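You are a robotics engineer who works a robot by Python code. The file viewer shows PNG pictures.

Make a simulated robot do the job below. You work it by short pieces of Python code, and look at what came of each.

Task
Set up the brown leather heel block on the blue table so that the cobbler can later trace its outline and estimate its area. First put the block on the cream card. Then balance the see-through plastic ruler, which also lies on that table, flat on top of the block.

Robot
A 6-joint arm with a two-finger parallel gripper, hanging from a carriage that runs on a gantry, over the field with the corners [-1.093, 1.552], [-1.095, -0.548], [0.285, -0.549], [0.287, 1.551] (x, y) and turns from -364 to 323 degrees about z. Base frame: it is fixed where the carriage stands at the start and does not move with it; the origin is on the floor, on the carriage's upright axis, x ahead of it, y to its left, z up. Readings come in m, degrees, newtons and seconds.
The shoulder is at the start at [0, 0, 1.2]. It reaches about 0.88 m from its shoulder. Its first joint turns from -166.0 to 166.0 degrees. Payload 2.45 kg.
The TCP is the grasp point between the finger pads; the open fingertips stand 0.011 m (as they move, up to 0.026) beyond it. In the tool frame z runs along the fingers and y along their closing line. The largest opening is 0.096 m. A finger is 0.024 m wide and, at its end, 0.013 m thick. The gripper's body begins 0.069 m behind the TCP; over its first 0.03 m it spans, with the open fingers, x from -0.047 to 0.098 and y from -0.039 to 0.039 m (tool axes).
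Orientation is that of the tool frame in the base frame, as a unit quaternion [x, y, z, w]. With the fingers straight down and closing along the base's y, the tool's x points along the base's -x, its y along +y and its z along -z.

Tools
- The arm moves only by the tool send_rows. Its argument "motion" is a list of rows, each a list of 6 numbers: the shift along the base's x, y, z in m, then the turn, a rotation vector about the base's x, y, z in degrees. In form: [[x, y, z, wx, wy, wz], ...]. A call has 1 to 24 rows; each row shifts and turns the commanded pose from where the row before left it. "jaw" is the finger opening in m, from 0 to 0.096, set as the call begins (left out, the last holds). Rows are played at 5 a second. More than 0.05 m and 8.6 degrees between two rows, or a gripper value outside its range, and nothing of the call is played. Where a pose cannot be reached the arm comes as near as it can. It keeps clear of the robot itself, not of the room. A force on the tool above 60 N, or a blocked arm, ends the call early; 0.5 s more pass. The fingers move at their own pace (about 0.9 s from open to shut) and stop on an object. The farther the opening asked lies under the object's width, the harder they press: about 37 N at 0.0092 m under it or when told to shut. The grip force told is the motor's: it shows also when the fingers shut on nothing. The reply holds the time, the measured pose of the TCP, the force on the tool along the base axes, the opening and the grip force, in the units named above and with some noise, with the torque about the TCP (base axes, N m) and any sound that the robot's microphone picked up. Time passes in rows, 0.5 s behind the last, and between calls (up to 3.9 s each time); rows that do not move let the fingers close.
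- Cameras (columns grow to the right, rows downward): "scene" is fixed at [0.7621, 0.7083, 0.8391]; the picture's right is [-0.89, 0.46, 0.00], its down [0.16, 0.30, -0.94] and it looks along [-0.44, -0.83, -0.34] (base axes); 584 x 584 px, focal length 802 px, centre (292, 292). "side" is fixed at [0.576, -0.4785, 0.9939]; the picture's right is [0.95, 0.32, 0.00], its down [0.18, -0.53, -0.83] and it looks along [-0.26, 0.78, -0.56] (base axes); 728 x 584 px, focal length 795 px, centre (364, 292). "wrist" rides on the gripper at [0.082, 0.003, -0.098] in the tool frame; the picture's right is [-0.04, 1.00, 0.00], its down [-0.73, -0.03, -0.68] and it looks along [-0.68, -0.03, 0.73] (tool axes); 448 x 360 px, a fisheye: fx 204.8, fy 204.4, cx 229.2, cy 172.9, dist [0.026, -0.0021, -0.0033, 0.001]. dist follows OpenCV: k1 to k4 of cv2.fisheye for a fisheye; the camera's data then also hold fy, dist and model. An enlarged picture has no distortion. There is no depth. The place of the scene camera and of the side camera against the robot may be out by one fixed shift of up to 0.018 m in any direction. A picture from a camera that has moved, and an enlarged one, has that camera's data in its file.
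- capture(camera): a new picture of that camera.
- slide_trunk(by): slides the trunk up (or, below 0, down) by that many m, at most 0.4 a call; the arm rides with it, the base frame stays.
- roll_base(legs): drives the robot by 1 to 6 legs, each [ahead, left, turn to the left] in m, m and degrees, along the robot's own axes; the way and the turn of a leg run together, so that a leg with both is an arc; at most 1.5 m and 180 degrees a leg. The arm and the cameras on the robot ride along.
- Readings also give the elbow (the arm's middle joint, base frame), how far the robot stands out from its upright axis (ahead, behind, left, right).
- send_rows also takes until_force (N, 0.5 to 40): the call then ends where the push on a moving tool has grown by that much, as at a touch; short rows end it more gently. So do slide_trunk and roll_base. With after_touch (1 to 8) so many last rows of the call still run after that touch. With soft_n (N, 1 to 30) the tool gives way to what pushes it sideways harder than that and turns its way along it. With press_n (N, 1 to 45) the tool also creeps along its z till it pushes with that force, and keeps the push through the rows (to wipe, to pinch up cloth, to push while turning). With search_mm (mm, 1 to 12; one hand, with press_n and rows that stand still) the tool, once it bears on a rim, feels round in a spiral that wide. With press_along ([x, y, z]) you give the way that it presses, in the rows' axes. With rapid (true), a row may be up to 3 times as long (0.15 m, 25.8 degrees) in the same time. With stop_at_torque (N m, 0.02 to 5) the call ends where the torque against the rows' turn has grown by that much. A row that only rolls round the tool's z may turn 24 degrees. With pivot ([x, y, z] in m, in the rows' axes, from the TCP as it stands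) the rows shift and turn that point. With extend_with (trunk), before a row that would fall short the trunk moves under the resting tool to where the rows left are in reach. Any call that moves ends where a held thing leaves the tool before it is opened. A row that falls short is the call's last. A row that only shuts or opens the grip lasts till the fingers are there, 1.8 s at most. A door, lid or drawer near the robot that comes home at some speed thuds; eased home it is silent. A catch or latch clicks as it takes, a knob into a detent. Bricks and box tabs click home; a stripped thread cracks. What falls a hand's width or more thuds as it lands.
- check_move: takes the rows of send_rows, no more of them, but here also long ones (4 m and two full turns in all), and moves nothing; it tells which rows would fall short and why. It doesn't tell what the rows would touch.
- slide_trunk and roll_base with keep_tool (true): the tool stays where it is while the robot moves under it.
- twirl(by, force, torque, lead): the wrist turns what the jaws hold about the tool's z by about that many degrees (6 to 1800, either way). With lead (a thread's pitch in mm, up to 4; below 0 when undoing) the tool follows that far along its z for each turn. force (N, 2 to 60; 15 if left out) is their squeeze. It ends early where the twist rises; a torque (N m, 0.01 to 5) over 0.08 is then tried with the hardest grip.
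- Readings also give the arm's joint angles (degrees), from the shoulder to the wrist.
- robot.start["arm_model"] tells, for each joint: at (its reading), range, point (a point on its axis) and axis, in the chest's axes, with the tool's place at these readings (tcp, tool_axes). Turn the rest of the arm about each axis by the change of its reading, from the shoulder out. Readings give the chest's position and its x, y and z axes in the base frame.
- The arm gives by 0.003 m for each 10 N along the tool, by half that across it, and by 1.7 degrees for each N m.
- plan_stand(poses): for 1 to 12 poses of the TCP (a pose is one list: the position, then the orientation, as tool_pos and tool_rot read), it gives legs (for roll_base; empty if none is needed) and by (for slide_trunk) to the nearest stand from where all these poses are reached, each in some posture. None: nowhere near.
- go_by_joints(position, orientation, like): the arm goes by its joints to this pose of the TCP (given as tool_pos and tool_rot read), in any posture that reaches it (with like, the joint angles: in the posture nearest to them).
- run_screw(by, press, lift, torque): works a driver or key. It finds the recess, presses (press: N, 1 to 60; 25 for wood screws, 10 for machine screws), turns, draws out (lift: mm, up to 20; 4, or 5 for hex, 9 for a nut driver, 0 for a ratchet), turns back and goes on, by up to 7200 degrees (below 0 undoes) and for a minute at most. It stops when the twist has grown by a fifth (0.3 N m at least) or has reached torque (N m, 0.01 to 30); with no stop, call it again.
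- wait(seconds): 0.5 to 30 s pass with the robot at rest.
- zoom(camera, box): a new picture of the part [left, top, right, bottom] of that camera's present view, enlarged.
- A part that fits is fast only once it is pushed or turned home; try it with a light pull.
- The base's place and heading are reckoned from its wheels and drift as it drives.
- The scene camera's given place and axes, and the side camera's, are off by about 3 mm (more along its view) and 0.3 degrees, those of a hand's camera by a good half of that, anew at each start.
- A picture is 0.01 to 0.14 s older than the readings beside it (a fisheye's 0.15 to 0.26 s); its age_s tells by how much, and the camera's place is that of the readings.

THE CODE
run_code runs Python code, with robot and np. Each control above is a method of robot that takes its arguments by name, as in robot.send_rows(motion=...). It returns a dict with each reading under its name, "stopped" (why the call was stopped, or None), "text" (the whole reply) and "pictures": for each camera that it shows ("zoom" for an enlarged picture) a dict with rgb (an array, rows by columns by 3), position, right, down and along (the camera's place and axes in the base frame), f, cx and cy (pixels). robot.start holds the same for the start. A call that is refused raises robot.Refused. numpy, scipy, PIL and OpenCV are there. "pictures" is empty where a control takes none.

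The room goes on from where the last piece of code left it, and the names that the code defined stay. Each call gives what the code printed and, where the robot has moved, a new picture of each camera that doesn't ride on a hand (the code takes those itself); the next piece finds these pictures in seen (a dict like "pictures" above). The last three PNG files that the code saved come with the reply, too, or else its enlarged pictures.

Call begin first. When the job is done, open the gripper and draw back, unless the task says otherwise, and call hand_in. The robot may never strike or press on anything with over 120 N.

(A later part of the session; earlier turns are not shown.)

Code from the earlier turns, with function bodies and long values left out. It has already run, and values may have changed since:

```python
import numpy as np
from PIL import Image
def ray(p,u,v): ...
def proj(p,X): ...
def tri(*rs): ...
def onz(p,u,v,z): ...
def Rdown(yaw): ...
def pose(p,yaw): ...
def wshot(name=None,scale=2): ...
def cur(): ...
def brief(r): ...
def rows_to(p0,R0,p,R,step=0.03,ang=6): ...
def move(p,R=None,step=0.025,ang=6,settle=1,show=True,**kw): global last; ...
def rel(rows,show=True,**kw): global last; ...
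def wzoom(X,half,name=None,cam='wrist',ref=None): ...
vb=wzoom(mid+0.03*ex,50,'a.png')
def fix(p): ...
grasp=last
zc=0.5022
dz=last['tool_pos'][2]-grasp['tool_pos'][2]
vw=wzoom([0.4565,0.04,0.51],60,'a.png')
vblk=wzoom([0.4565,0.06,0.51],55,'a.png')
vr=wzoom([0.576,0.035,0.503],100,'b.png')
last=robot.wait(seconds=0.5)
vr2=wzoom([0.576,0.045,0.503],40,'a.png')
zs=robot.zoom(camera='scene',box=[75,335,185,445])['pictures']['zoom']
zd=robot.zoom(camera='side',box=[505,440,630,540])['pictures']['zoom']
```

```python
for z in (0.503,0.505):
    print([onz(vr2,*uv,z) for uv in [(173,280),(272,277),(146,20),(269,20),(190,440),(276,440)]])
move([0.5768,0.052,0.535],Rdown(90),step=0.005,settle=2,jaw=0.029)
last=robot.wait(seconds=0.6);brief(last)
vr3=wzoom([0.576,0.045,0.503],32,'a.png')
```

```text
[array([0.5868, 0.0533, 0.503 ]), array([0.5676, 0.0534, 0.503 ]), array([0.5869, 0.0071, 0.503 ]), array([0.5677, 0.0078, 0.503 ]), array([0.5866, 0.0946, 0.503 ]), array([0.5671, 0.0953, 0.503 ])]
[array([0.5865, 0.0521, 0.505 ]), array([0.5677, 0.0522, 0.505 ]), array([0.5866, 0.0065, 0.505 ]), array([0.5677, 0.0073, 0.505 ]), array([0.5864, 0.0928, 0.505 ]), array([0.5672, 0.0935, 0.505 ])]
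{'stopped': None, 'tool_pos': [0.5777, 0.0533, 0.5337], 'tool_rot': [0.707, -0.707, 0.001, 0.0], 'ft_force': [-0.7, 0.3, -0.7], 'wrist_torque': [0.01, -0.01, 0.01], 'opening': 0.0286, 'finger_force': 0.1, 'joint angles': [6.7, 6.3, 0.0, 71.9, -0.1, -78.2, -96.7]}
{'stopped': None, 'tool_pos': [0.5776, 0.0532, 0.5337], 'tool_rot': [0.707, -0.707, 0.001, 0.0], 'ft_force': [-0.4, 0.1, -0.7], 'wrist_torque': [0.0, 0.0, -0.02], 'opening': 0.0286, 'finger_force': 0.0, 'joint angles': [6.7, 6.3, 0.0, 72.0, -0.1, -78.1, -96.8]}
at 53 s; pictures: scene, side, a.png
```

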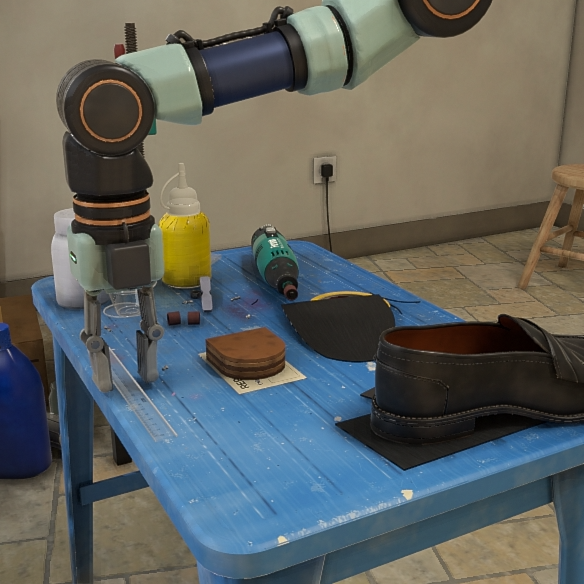

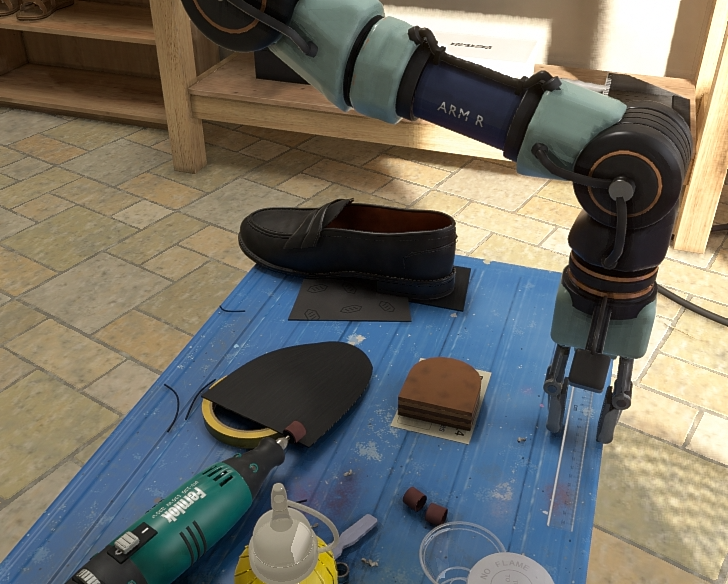

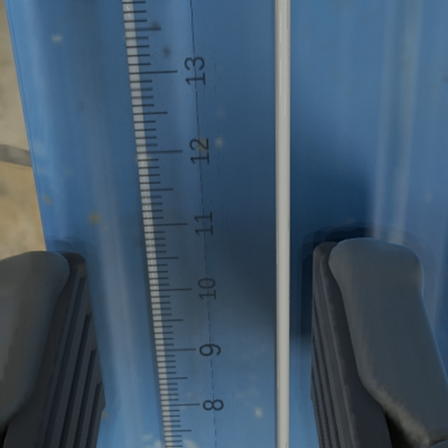

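```python
rel([[-0.0003,-0.0003,-0.001,0,0,0]]*2+[[0,0,-0.0006,0,0,0]]*16,until_force=3)
last=robot.wait(seconds=1.0);brief(last)
vr3=wzoom([0.576,0.045,0.503],32,'a.png')
zs=robot.zoom(camera='scene',box=[80,345,180,445])['pictures']['zoom'];Image.fromarray(zs['rgb']).save('b.png')
zd=robot.zoom(camera='side',box=[515,400,637,498])['pictures']['zoom'];Image.fromarray(zd['rgb']).save('c.png')
```

```text
{'stopped': "stopped in row 16: the force on the tool changed by as much as was asked; the commanded pose now lies on the row's line, as far along as the tool got", 'tool_pos': [0.5774, 0.0526, 0.5261], 'tool_rot': [0.707, -0.707, 0.001, 0.0], 'ft_force': [-0.7, 0.1, 0.9], 'wrist_torque': [0.01, -0.03, 0.03], 'opening': 0.0286, 'finger_force': 0.1, 'joint angles': [6.8, 6.8, 0.0, 69.9, -0.1, -76.6, -96.9]}
{'stopped': None, 'tool_pos': [0.5772, 0.0523, 0.5268], 'tool_rot': [0.707, -0.707, 0.001, 0.0], 'ft_force': [0.1, -0.4, 0.8], 'wrist_torque': [0.02, 0.03, 0.01], 'opening': 0.0286, 'finger_force': 0.1, 'joint angles': [6.9, 6.5, 0.0, 70.2, -0.1, -76.7, -97.0]}
at 57 s; pictures: scene, side, a.png, b.png, c.png
```

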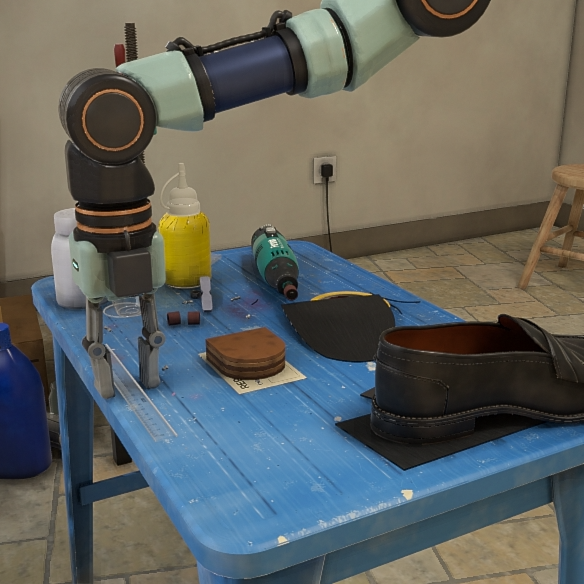

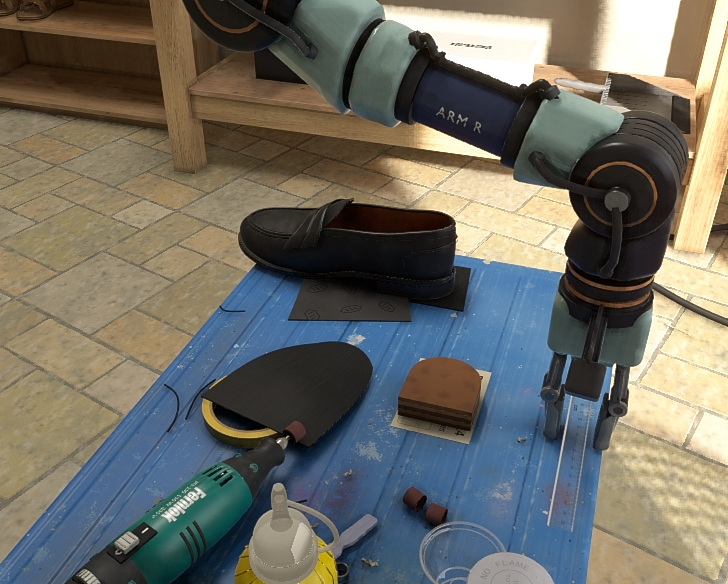

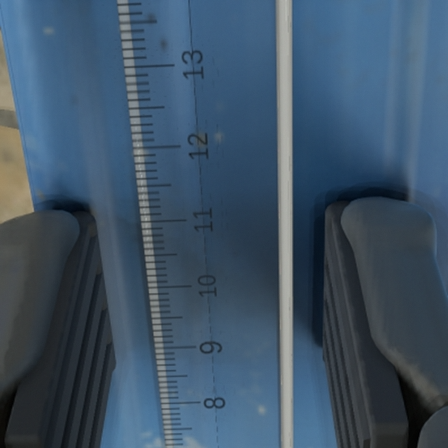

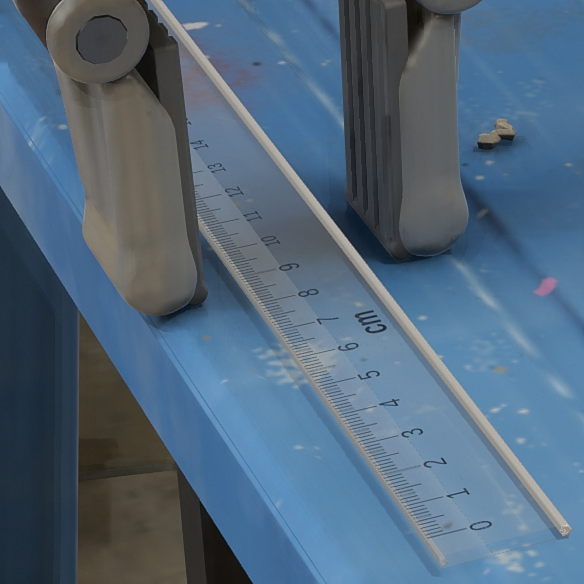

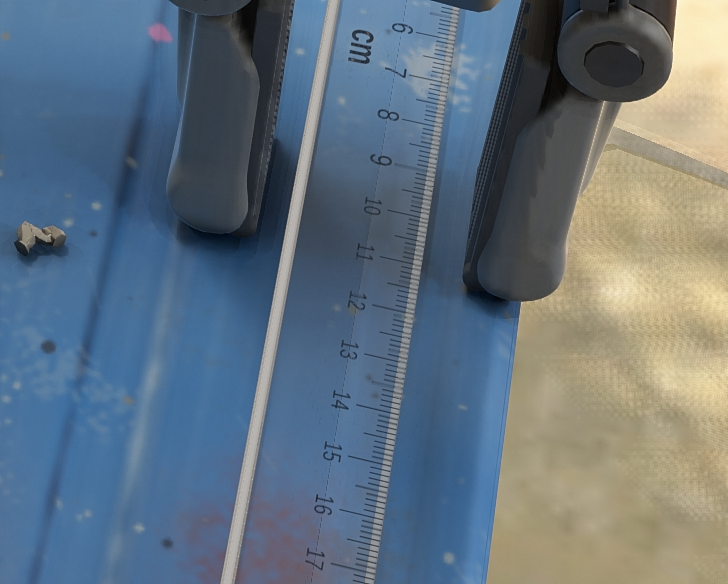

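```python
rel([[0]*6]*3,jaw=0.023)
rel([[0]*6]*4,jaw=0.0155)
last=robot.wait(seconds=0.5);brief(last)
rg=last
vr4=wzoom([0.576,0.045,0.503],32,'a.png')
zs=robot.zoom(camera='scene',box=[80,345,180,445])['pictures']['zoom'];Image.fromarray(zs['rgb']).save('b.png')
zd=robot.zoom(camera='side',box=[515,400,637,498])['pictures']['zoom'];Image.fromarray(zd['rgb']).save('c.png')
```

```text
{'stopped': None, 'tool_pos': [0.5773, 0.0523, 0.5269], 'tool_rot': [0.707, -0.707, 0.001, 0.0], 'ft_force': [-0.8, -0.4, 0.3], 'wrist_torque': [-0.05, 0.01, 0.02], 'opening': 0.0227, 'finger_force': 0.1, 'joint angles': [6.9, 6.5, 0.0, 70.3, -0.1, -76.7, -97.0]}
{'stopped': None, 'tool_pos': [0.5766, 0.0517, 0.5292], 'tool_rot': [0.707, -0.707, 0.001, 0.0], 'ft_force': [-1.1, -0.8, 4.5], 'wrist_torque': [0.06, 0.07, -0.03], 'opening': 0.0146, 'finger_force': 0.1, 'joint angles': [6.9, 6.5, 0.0, 70.6, -0.1, -77.0, -97.0]}
{'stopped': None, 'tool_pos': [0.5767, 0.0517, 0.5292], 'tool_rot': [0.707, -0.707, 0.001, 0.0], 'ft_force': [-1.5, 0.7, 5.0], 'wrist_torque': [0.04, 0.03, -0.03], 'opening': 0.0146, 'finger_force': 0.1, 'joint angles': [6.9, 6.5, 0.0, 70.6, -0.1, -77.0, -97.0]}
at 64 s; pictures: scene, side, a.png, b.png, c.png
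```

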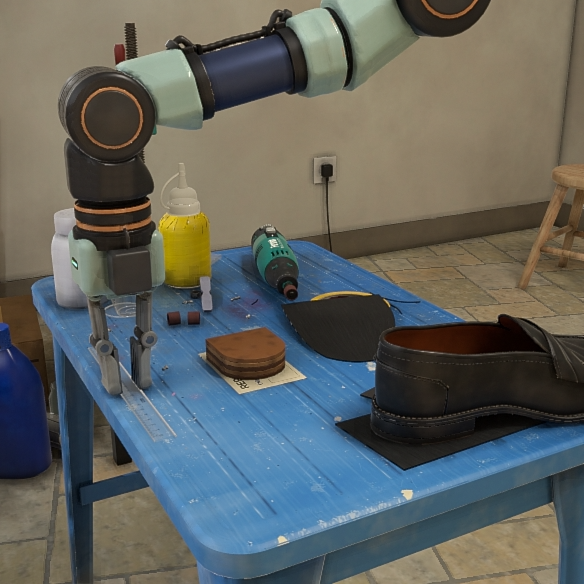

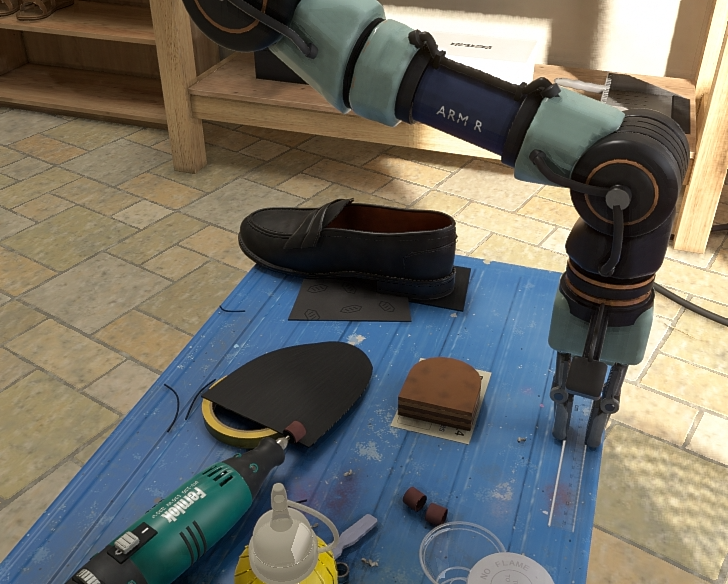

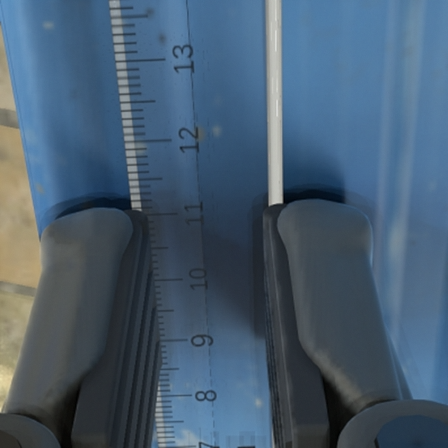

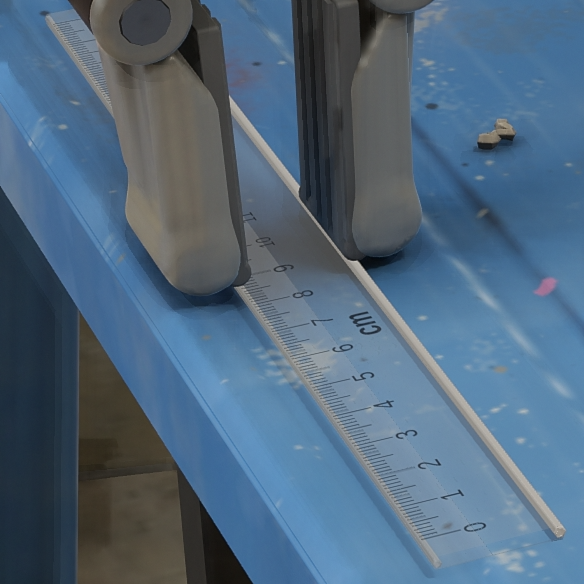

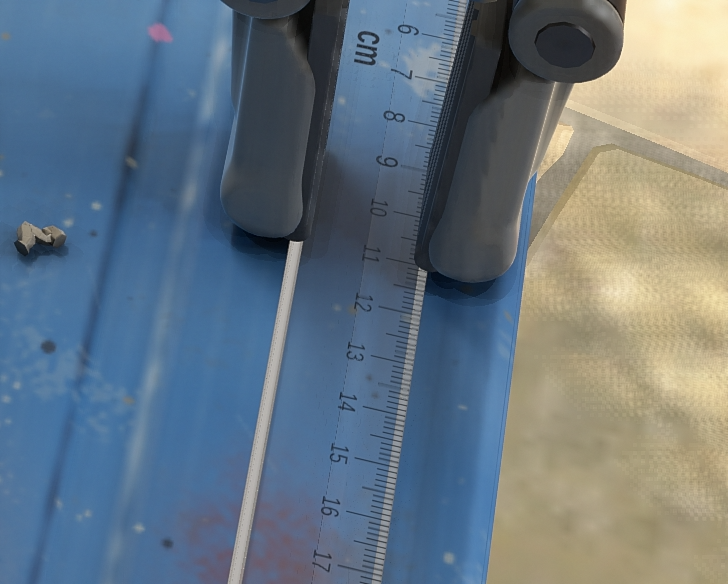

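```python
rel([[0,0,0.002,0,0,0]]*3+[[0]*6])
rel([[0]*6]*3,jaw=0.026)
last=robot.wait(seconds=0.5);brief(last)
vr4=wzoom([0.576,0.045,0.503],30,'a.png')
zs=robot.zoom(camera='scene',box=[98,360,162,424])['pictures']['zoom'];Image.fromarray(zs['rgb']).save('b.png')
zd=robot.zoom(camera='side',box=[540,410,620,474])['pictures']['zoom'];Image.fromarray(zd['rgb']).save('c.png')
```

```text
{'stopped': None, 'tool_pos': [0.5774, 0.0514, 0.5315], 'tool_rot': [0.707, -0.707, 0.001, 0.0], 'ft_force': [0.4, 0.0, -0.1], 'wrist_torque': [0.02, 0.0, 0.0], 'opening': 0.0146, 'finger_force': 0.0, 'joint angles': [7.0, 6.4, 0.0, 71.5, -0.1, -77.8, -97.0]}
{'stopped': None, 'tool_pos': [0.5773, 0.0514, 0.5326], 'tool_rot': [0.707, -0.707, 0.001, 0.0], 'ft_force': [-0.7, 0.4, 0.0], 'wrist_torque': [0.01, -0.02, 0.03], 'opening': 0.026, 'finger_force': 0.2, 'joint angles': [6.9, 6.3, 0.0, 71.6, -0.1, -77.8, -97.0]}
{'stopped': None, 'tool_pos': [0.5773, 0.0514, 0.5326], 'tool_rot': [0.707, -0.707, 0.001, 0.0], 'ft_force': [-0.1, 0.1, 0.2], 'wrist_torque': [-0.01, 0.06, 0.0], 'opening': 0.026, 'finger_force': 0.1, 'joint angles': [6.9, 6.3, 0.0, 71.6, -0.1, -77.8, -97.0]}
at 67 s; pictures: scene, side, a.png, b.png, c.png
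```

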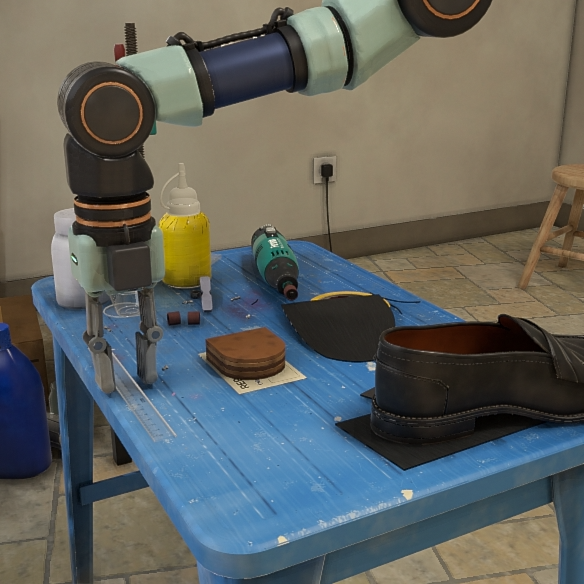

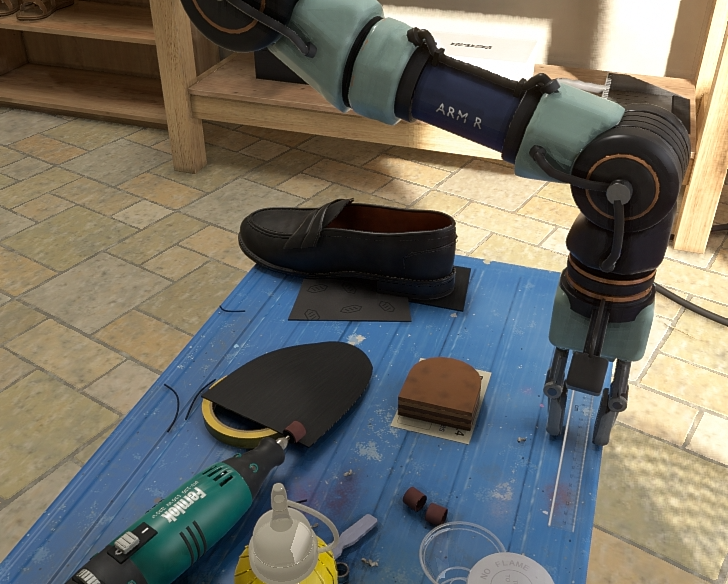

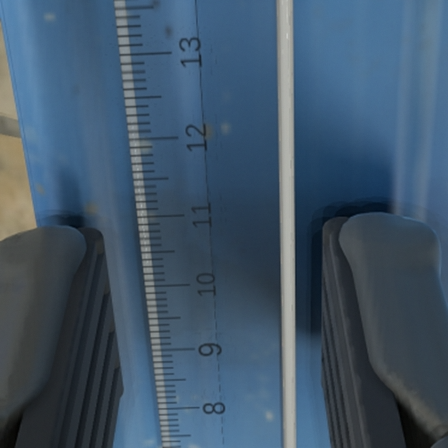

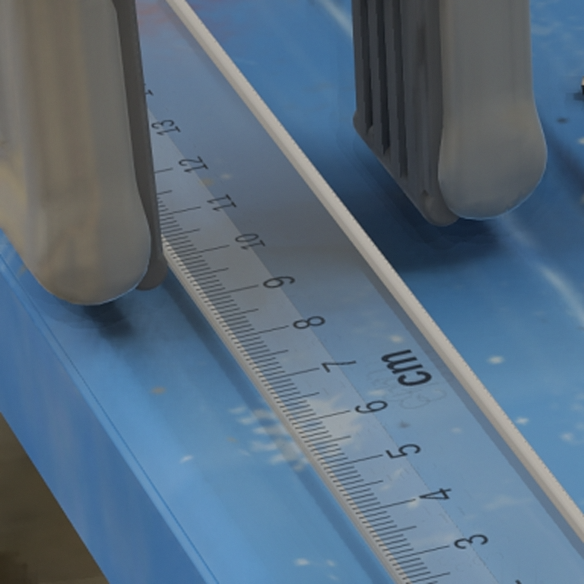

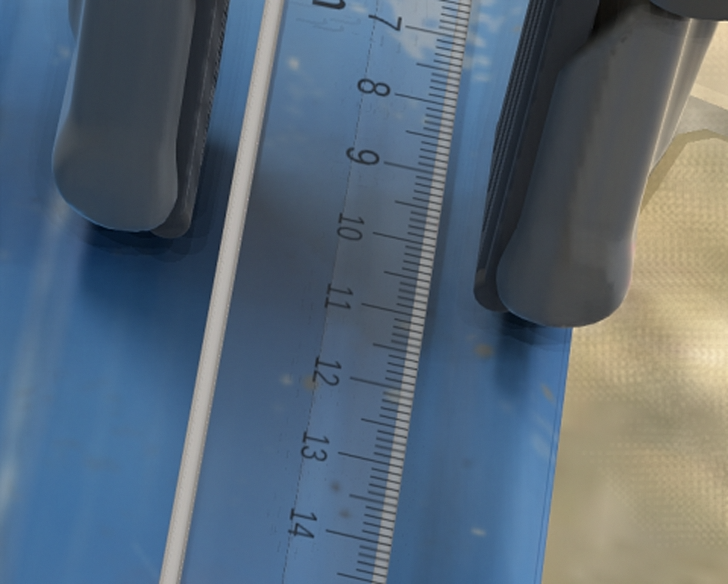

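```python
rel([[0.0001,0.0003,-0.001,0,0,0]]*3+[[0,0,-0.0007,0,0,0]]*16,until_force=8)
last=robot.wait(seconds=1.0);brief(last)
for i in range(4):
    if last['ft_force'][2]>9: break
    rel([[0,0,-0.0005,0,0,0]]*2+[[0]*6]*4)
vr4=wzoom([0.576,0.045,0.503],30,'a.png')
zs=robot.zoom(camera='scene',box=[98,360,162,424])['pictures']['zoom'];Image.fromarray(zs['rgb']).save('b.png')
zd=robot.zoom(camera='side',box=[540,410,620,474])['pictures']['zoom'];Image.fromarray(zd['rgb']).save('c.png')
```

```text
{'stopped': "stopped in row 12: the force on the tool changed by as much as was asked; the commanded pose now lies on the row's line, as far along as the tool got", 'tool_pos': [0.5776, 0.0509, 0.5264], 'tool_rot': [0.707, -0.707, 0.001, 0.0], 'ft_force': [-0.1, -0.1, 0.4], 'wrist_torque': [0.03, 0.02, 0.01], 'opening': 0.026, 'finger_force': 0.4, 'joint angles': [6.8, 6.9, 0.0, 69.8, -0.1, -76.6, -96.9]}
{'stopped': None, 'tool_pos': [0.5794, 0.053, 0.5262], 'tool_rot': [0.707, -0.707, 0.001, 0.0], 'ft_force': [-0.6, -0.7, -0.4], 'wrist_torque': [0.0, 0.0, 0.0], 'opening': 0.026, 'finger_force': 0.6, 'joint angles': [6.8, 6.7, 0.0, 70.0, -0.1, -76.7, -96.8]}
{'stopped': None, 'tool_pos': [0.5796, 0.053, 0.5261], 'tool_rot': [0.707, -0.707, 0.001, 0.0], 'ft_force': [-0.2, 0.1, 2.7], 'wrist_torque': [0.03, 0.05, 0.04], 'opening': 0.026, 'finger_force': 0.3, 'joint angles': [6.8, 6.8, 0.0, 69.9, -0.1, -76.7, -96.9]}
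{'stopped': None, 'tool_pos': [0.5796, 0.053, 0.5261], 'tool_rot': [0.707, -0.707, 0.001, 0.0], 'ft_force': [-0.2, 0.4, 4.9], 'wrist_torque': [-0.02, 0.05, 0.01], 'opening': 0.026, 'finger_force': 0.1, 'joint angles': [6.7, 6.7, 0.0, 70.0, -0.1, -76.6, -96.8]}
{'stopped': None, 'tool_pos': [0.5797, 0.053, 0.5261], 'tool_rot': [0.707, -0.707, 0.0, 0.0], 'ft_force': [-2.2, 1.1, 9.1], 'wrist_torque': [0.02, 0.08, -0.03], 'opening': 0.026, 'finger_force': 1.0, 'joint angles': [6.8, 6.9, 0.0, 69.8, -0.1, -76.7, -96.9]}
at 75 s; pictures: scene, side, a.png, b.png, c.png
```

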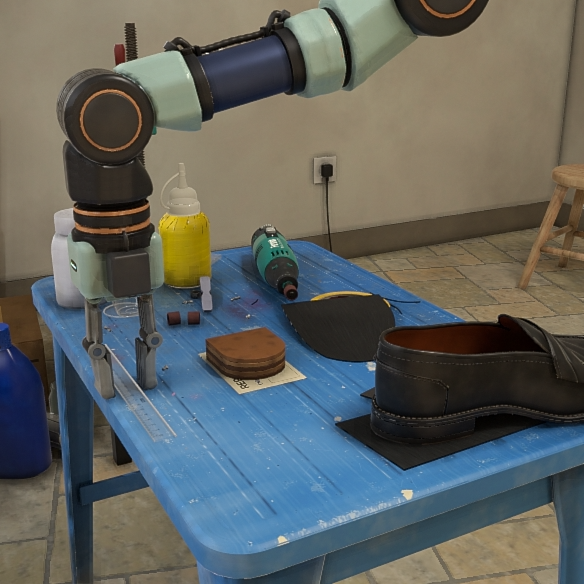

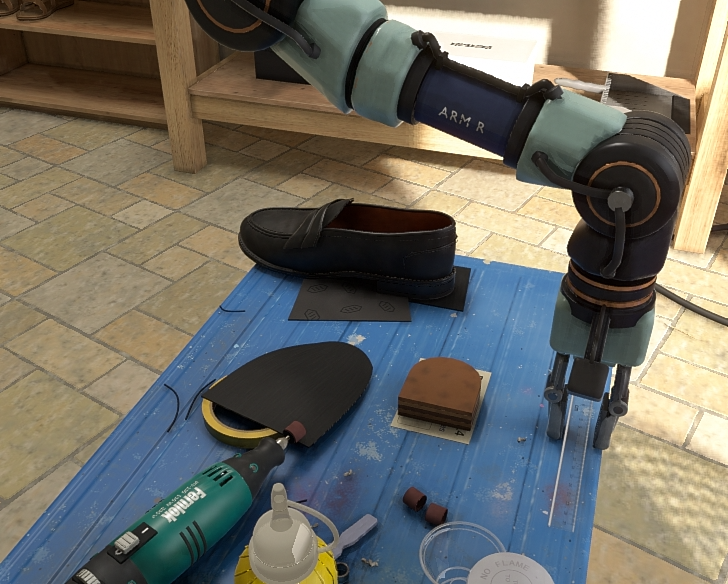

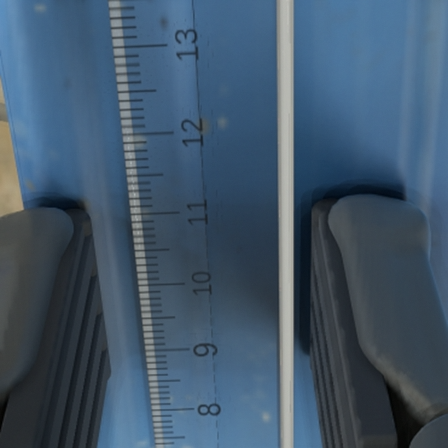

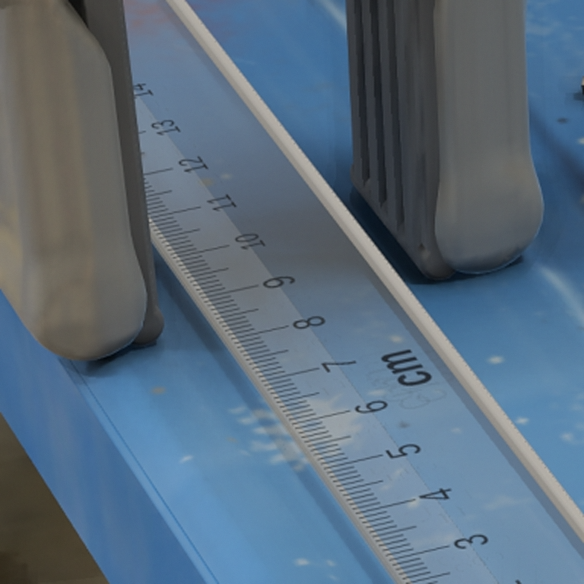

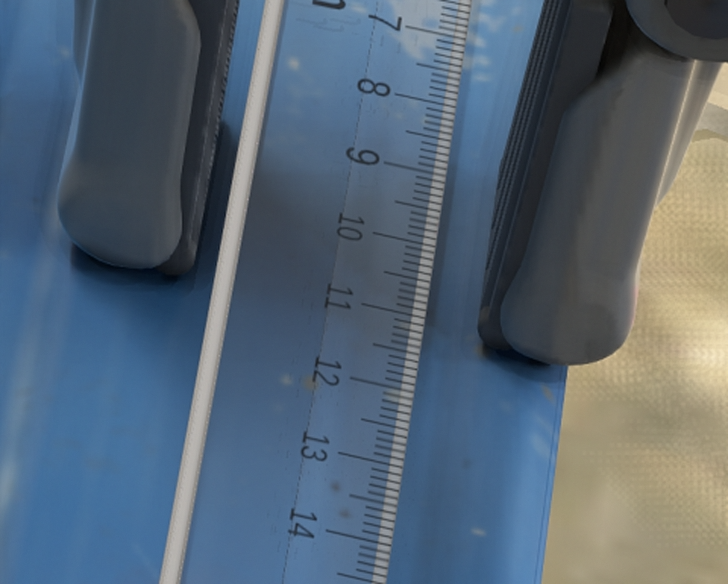

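```python
rel([[0]*6]*4,jaw=0.0215)
rel([[0]*6]*5,jaw=0.018)
vr4=wzoom([0.576,0.045,0.503],30,'a.png')
zs=robot.zoom(camera='scene',box=[98,360,162,424])['pictures']['zoom'];Image.fromarray(zs['rgb']).save('b.png')
zd=robot.zoom(camera='side',box=[540,410,620,474])['pictures']['zoom'];Image.fromarray(zd['rgb']).save('c.png')
```

```text
{'stopped': None, 'tool_pos': [0.5788, 0.0522, 0.5268], 'tool_rot': [0.707, -0.707, 0.0, 0.0], 'ft_force': [-1.9, -0.7, 7.9], 'wrist_torque': [0.05, 0.04, 0.01], 'opening': 0.0212, 'finger_force': 0.1, 'joint angles': [6.8, 7.0, 0.0, 69.6, 0.0, -76.7, -96.9]}
{'stopped': None, 'tool_pos': [0.5787, 0.0521, 0.5268], 'tool_rot': [0.707, -0.707, 0.0, 0.0], 'ft_force': [-1.0, 0.3, 8.4], 'wrist_torque': [0.0, 0.02, 0.04], 'opening': 0.0183, 'finger_force': 0.8, 'joint angles': [6.9, 6.9, 0.0, 69.7, 0.0, -76.6, -97.0]}
at 77 s; pictures: scene, side, a.png, b.png, c.png
```

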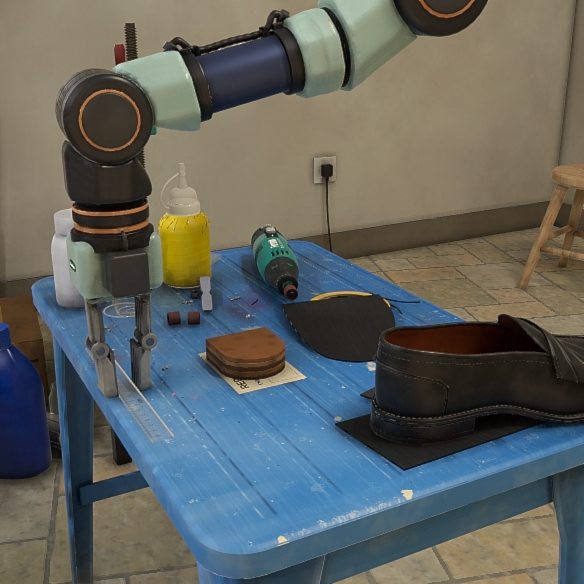

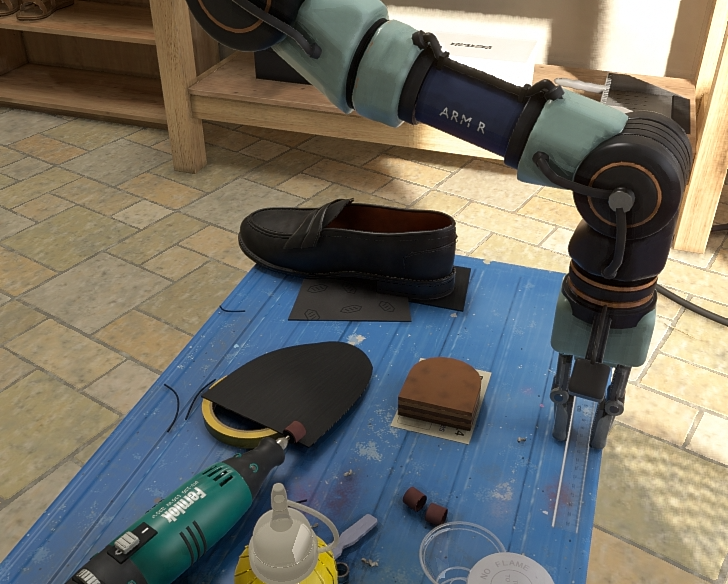

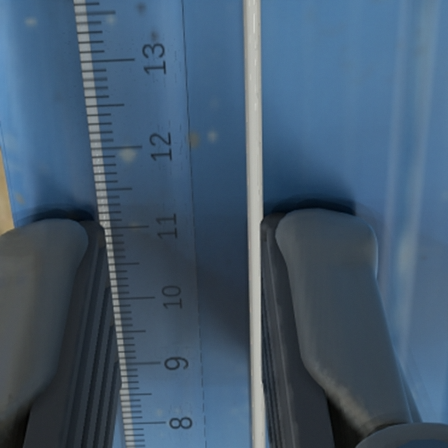

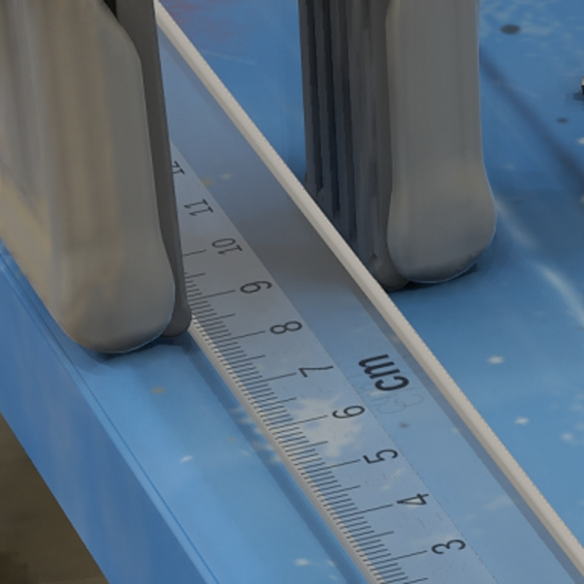

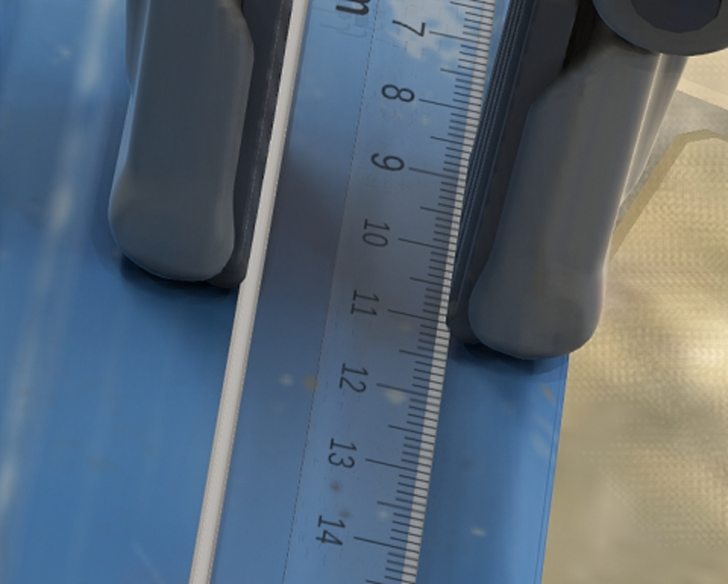

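```python
rel([[0,0,-0.0005,0,0,0]]*2+[[0]*6]*3)
rel([[0]*6]*6,jaw=0.0162)
vr4=wzoom([0.576,0.045,0.503],30,'a.png')
zs=robot.zoom(camera='scene',box=[98,360,162,424])['pictures']['zoom'];Image.fromarray(zs['rgb']).save('b.png')
zd=robot.zoom(camera='side',box=[540,410,620,474])['pictures']['zoom'];Image.fromarray(zd['rgb']).save('c.png')
```

```text
{'stopped': None, 'tool_pos': [0.5787, 0.0521, 0.5268], 'tool_rot': [0.707, -0.707, 0.0, 0.0], 'ft_force': [-1.1, 1.7, 9.2], 'wrist_torque': [0.0, 0.05, 0.01], 'opening': 0.0183, 'finger_force': 1.2, 'joint angles': [6.9, 6.9, 0.0, 69.7, 0.0, -76.6, -97.0]}
{'stopped': None, 'tool_pos': [0.5788, 0.0523, 0.5275], 'tool_rot': [0.707, -0.707, 0.001, -0.001], 'ft_force': [-0.9, 1.7, 13.0], 'wrist_torque': [0.03, 0.06, 0.0], 'opening': 0.0158, 'finger_force': 1.1, 'joint angles': [6.9, 6.8, 0.0, 70.1, 0.1, -76.8, -97.0]}
at 80 s; pictures: scene, side, a.png, b.png, c.png
```

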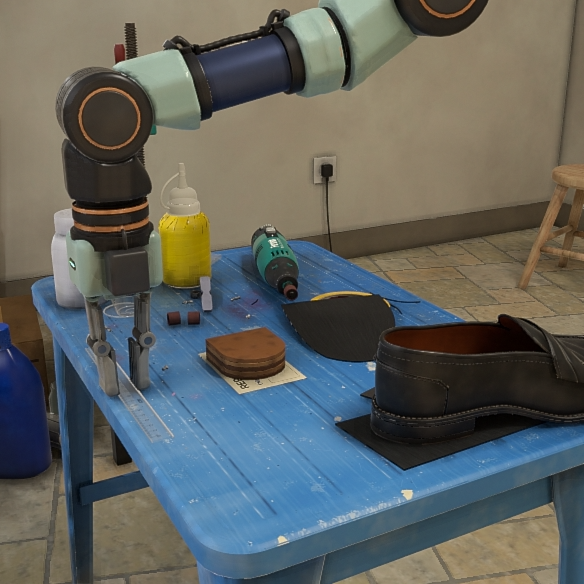

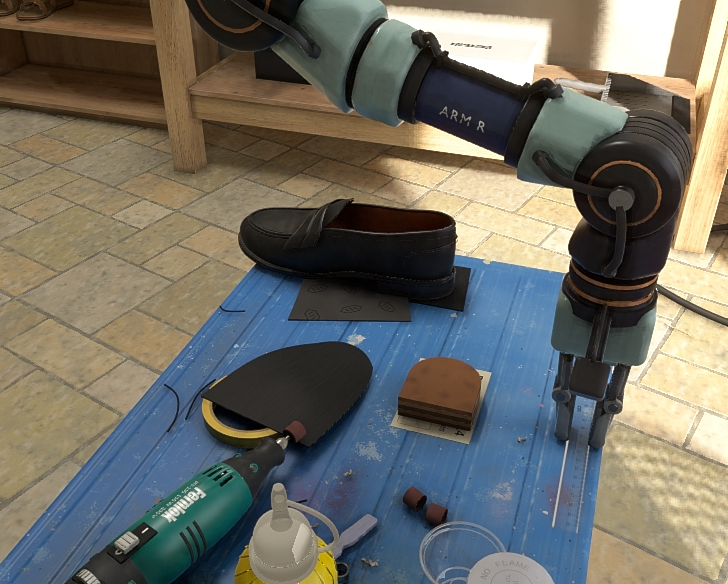

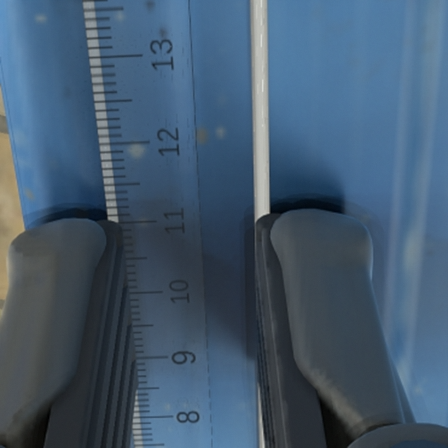

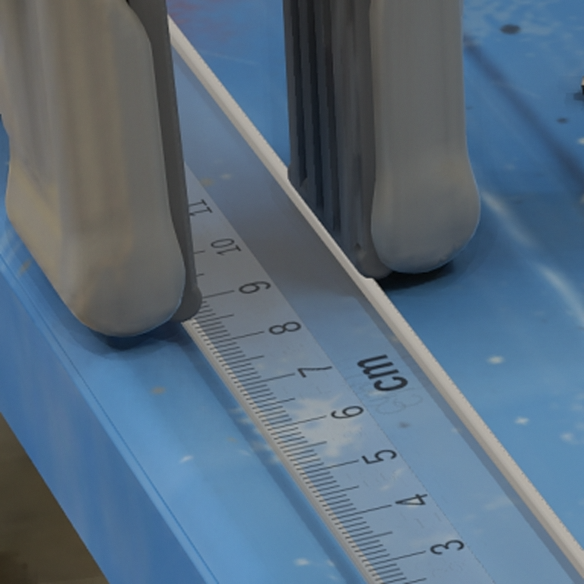

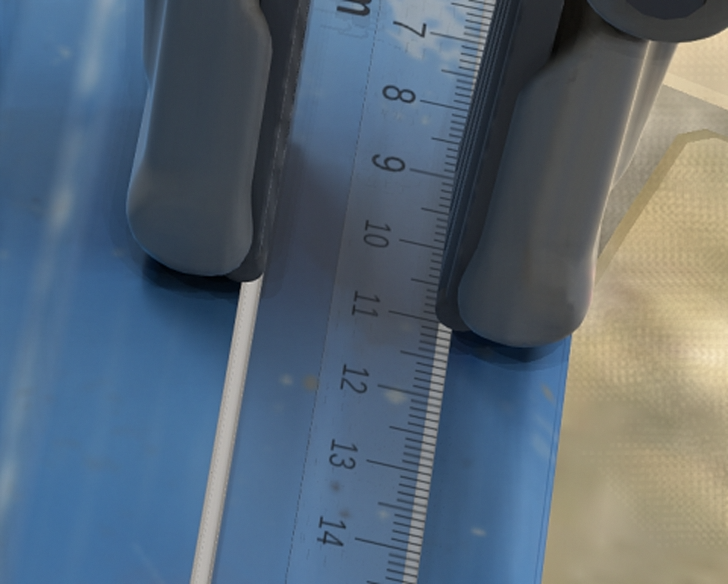

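```python
rel([[0,0,0.002,0,0,0]]*6+[[0]*6])
rel([[0]*6]*3,jaw=0.004)
last=robot.wait(seconds=0.5);brief(last)
zt_=0.5015
sc=fix(robot.capture(camera='scene')['pictures']['scene']);sd=fix(robot.capture(camera='side')['pictures']['side'])
print('side +y edge',[onz(sd,*u,zt_) for u in [(480,257),(520,264),(560,271),(600,277),(615,287),(620,302)]])
print('vb edge',[onz(vb,*u,zt_) for u in [(447,160),(400,268),(372,325),(330,348),(280,352),(150,329),(0,301)]])
vr4=wzoom([0.576,0.045,0.503],100,'a.png')
zs=robot.zoom(camera='scene',box=[170,440,400,584])['pictures']['zoom'];Image.fromarray(zs['rgb']).save('b.png')
for t in ([0.55,0.265,0.526],[0.55,0.345,0.515],[0.55,0.345,0.60]):
    print(robot.check_move(motion=rows_to(*cur(),t,Rdown(90)))['text'])
```

```text
{'stopped': None, 'tool_pos': [0.5775, 0.0522, 0.5339], 'tool_rot': [0.707, -0.707, 0.001, -0.001], 'ft_force': [0.2, 0.5, -0.4], 'wrist_torque': [-0.02, -0.02, 0.0], 'opening': 0.0152, 'finger_force': 0.1, 'joint angles': [6.8, 6.2, 0.0, 72.3, 0.0, -78.4, -96.9]}
{'stopped': None, 'tool_pos': [0.5773, 0.0522, 0.5338], 'tool_rot': [0.707, -0.707, 0.0, 0.0], 'ft_force': [-0.2, -0.2, 0.4], 'wrist_torque': [0.0, -0.04, 0.0], 'opening': 0.0052, 'finger_force': 0.0, 'joint angles': [6.8, 6.2, 0.0, 72.3, 0.0, -78.4, -96.9]}
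{'stopped': None, 'tool_pos': [0.5773, 0.0522, 0.5338], 'tool_rot': [0.707, -0.707, 0.0, 0.0], 'ft_force': [0.3, -0.4, -0.6], 'wrist_torque': [0.0, 0.03, -0.04], 'opening': 0.0052, 'finger_force': 0.1, 'joint angles': [6.8, 6.2, 0.0, 72.3, 0.0, -78.4, -96.9]}
side +y edge [array([0.4399, 0.312 , 0.5015]), array([0.4865, 0.3116, 0.5015]), array([0.5319, 0.3112, 0.5015]), array([0.5759, 0.3128, 0.5015]), array([0.5933, 0.2975, 0.5015]), array([0.6004, 0.2694, 0.5015])]
vb edge [array([0.5168, 0.3147, 0.5015]), array([0.5541, 0.3145, 0.5015]), array([0.5781, 0.3132, 0.5015]), array([0.5914, 0.3011, 0.5015]), array([0.5974, 0.2827, 0.5015]), array([0.5981, 0.232 , 0.5015]), array([0.5983, 0.177 , 0.5015])]
every row is in reach
every row is in reach
every row is in reach
at 83 s; pictures: scene, side, a.png, b.png
```

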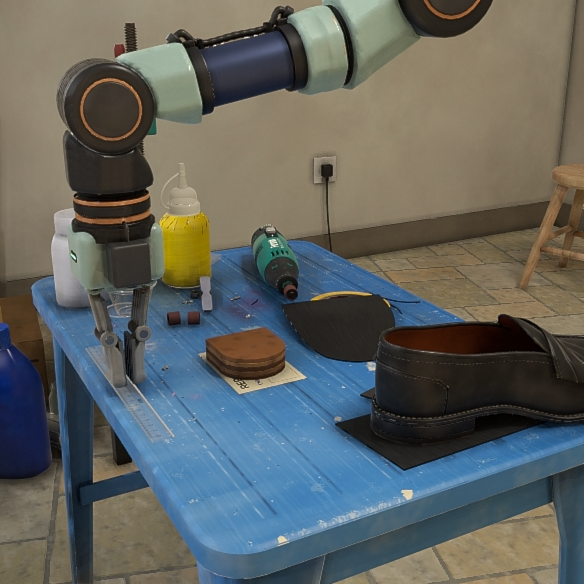

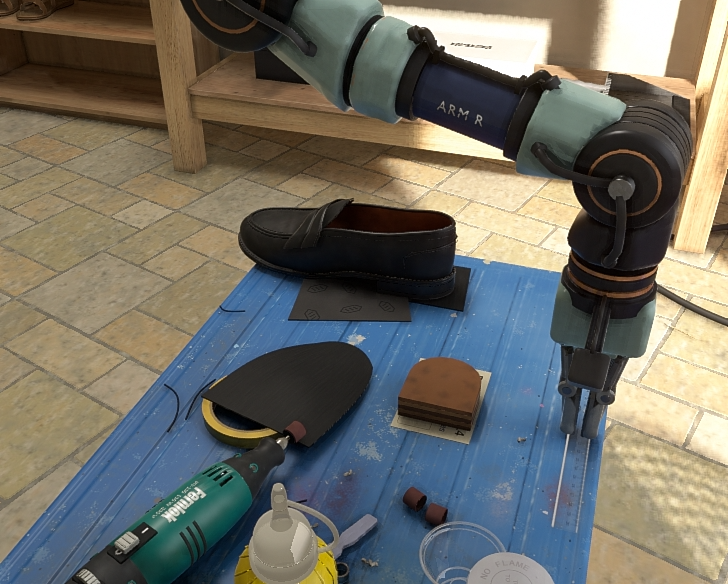

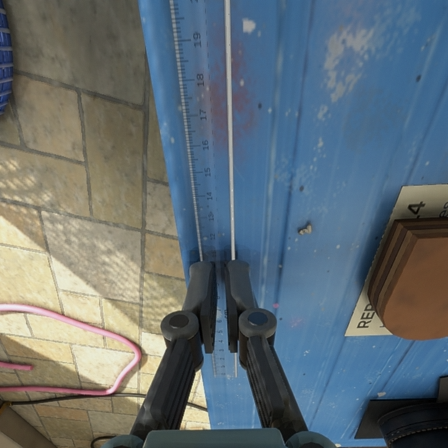

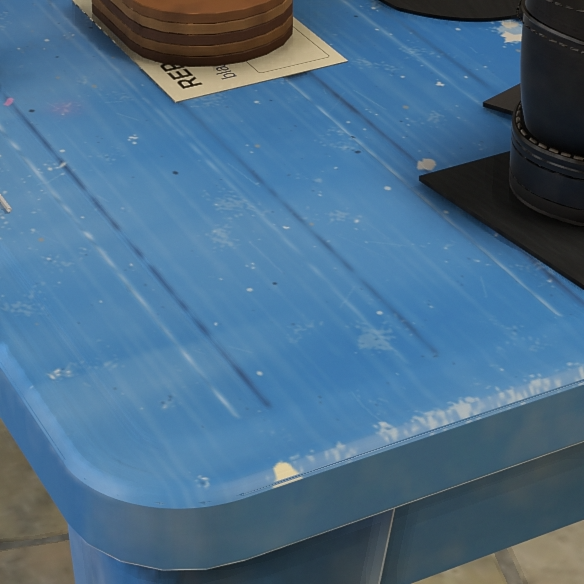

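```python
print([onz(vr4,*uv,0.503) for uv in [(185,130),(234,130),(196,240),(236,240),(215,376),(237,376)]])
rel([[0.0008,0,-0.001,0,0,0]]*2+[[0,0,-0.0007,0,0,0]]*10,until_force=3)
rel([[0]*6]*6,press_n=4)
rel([[-0.0006,0.004,0,0,0,0]]*6+[[0]*6],press_n=4)
vr4=wzoom(np.array(last['tool_pos'])+[0,-0.01,-0.025],60,'a.png')
zs=robot.zoom(camera='scene',box=[70,330,220,480])['pictures']['zoom'];Image.fromarray(zs['rgb']).save('b.png')
```

```text
[array([ 0.5894, -0.0136,  0.503 ]), array([ 0.5695, -0.0128,  0.503 ]), array([0.5902, 0.0337, 0.503 ]), array([0.569 , 0.0346, 0.503 ]), array([0.5876, 0.1563, 0.503 ]), array([0.569, 0.157, 0.503])]
{'stopped': "stopped in row 12: the force on the tool changed by as much as was asked; the commanded pose now lies on the row's line, as far along as the tool got", 'tool_pos': [0.5799, 0.0516, 0.5277], 'tool_rot': [0.707, -0.707, 0.0, 0.0], 'ft_force': [0.1, 0.1, 0.2], 'wrist_torque': [0.0, -0.01, 0.05], 'opening': 0.0043, 'finger_force': 1.9, 'joint angles': [6.9, 7.1, 0.0, 69.8, 0.0, -76.9, -96.9]}
{'stopped': None, 'tool_pos': [0.5799, 0.0519, 0.5274], 'tool_rot': [0.707, -0.707, 0.0, 0.0], 'ft_force': [-2.1, 0.5, 6.9], 'wrist_torque': [-0.01, 0.1, -0.01], 'opening': 0.0036, 'finger_force': 0.0, 'joint angles': [6.8, 7.2, 0.0, 69.6, 0.0, -76.8, -96.9]}
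{'stopped': None, 'tool_pos': [0.5754, 0.077, 0.5267], 'tool_rot': [0.707, -0.707, 0.0, 0.0], 'ft_force': [0.1, -1.8, 3.7], 'wrist_torque': [-0.01, -0.03, 0.02], 'opening': 0.0038, 'finger_force': 0.2, 'joint angles': [3.1, 6.0, 0.0, 71.2, 0.0, -77.1, -93.1]}
at 89 s; pictures: scene, side, a.png, b.png
```

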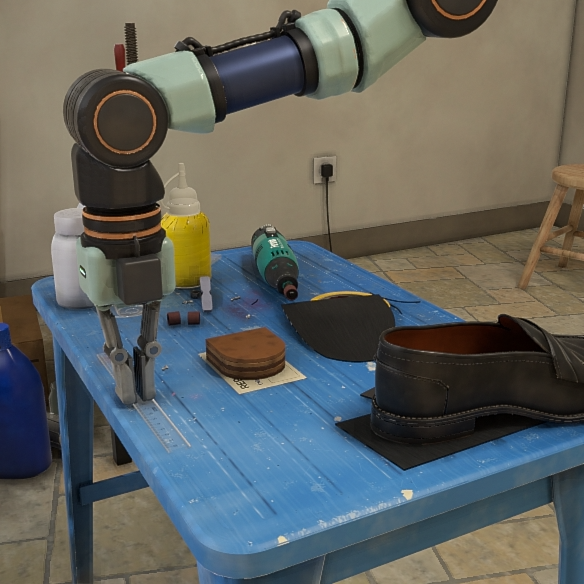

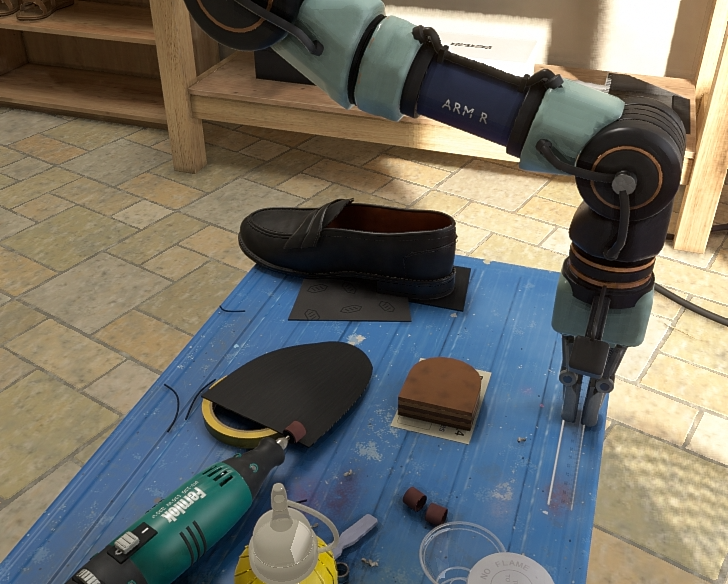

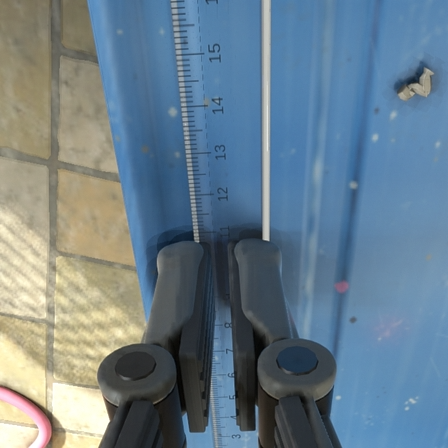

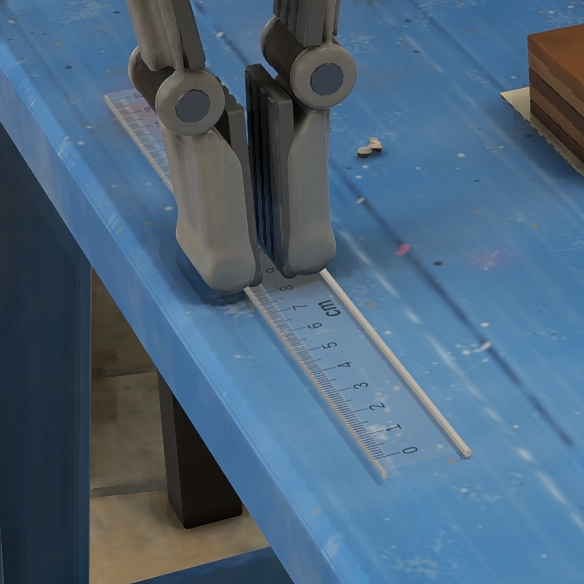

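```python
rel([[-0.001,0.006,0,0,0,0]]*20+[[0]*6],press_n=4)
vr4=wzoom(np.array(last['tool_pos'])+[0,-0.01,-0.025],60,'a.png')
zs=robot.zoom(camera='scene',box=[110,360,330,580])['pictures']['zoom'];Image.fromarray(zs['rgb']).save('b.png')
```

```text
{'stopped': None, 'tool_pos': [0.5567, 0.1966, 0.528], 'tool_rot': [0.707, -0.707, 0.001, -0.001], 'ft_force': [0.8, -0.4, 3.7], 'wrist_torque': [0.0, -0.03, -0.02], 'opening': 0.0038, 'finger_force': 0.2, 'joint angles': [-16.4, 5.0, 0.0, 72.4, -0.1, -77.3, -73.6]}
at 94 s; pictures: scene, side, a.png, b.png
```

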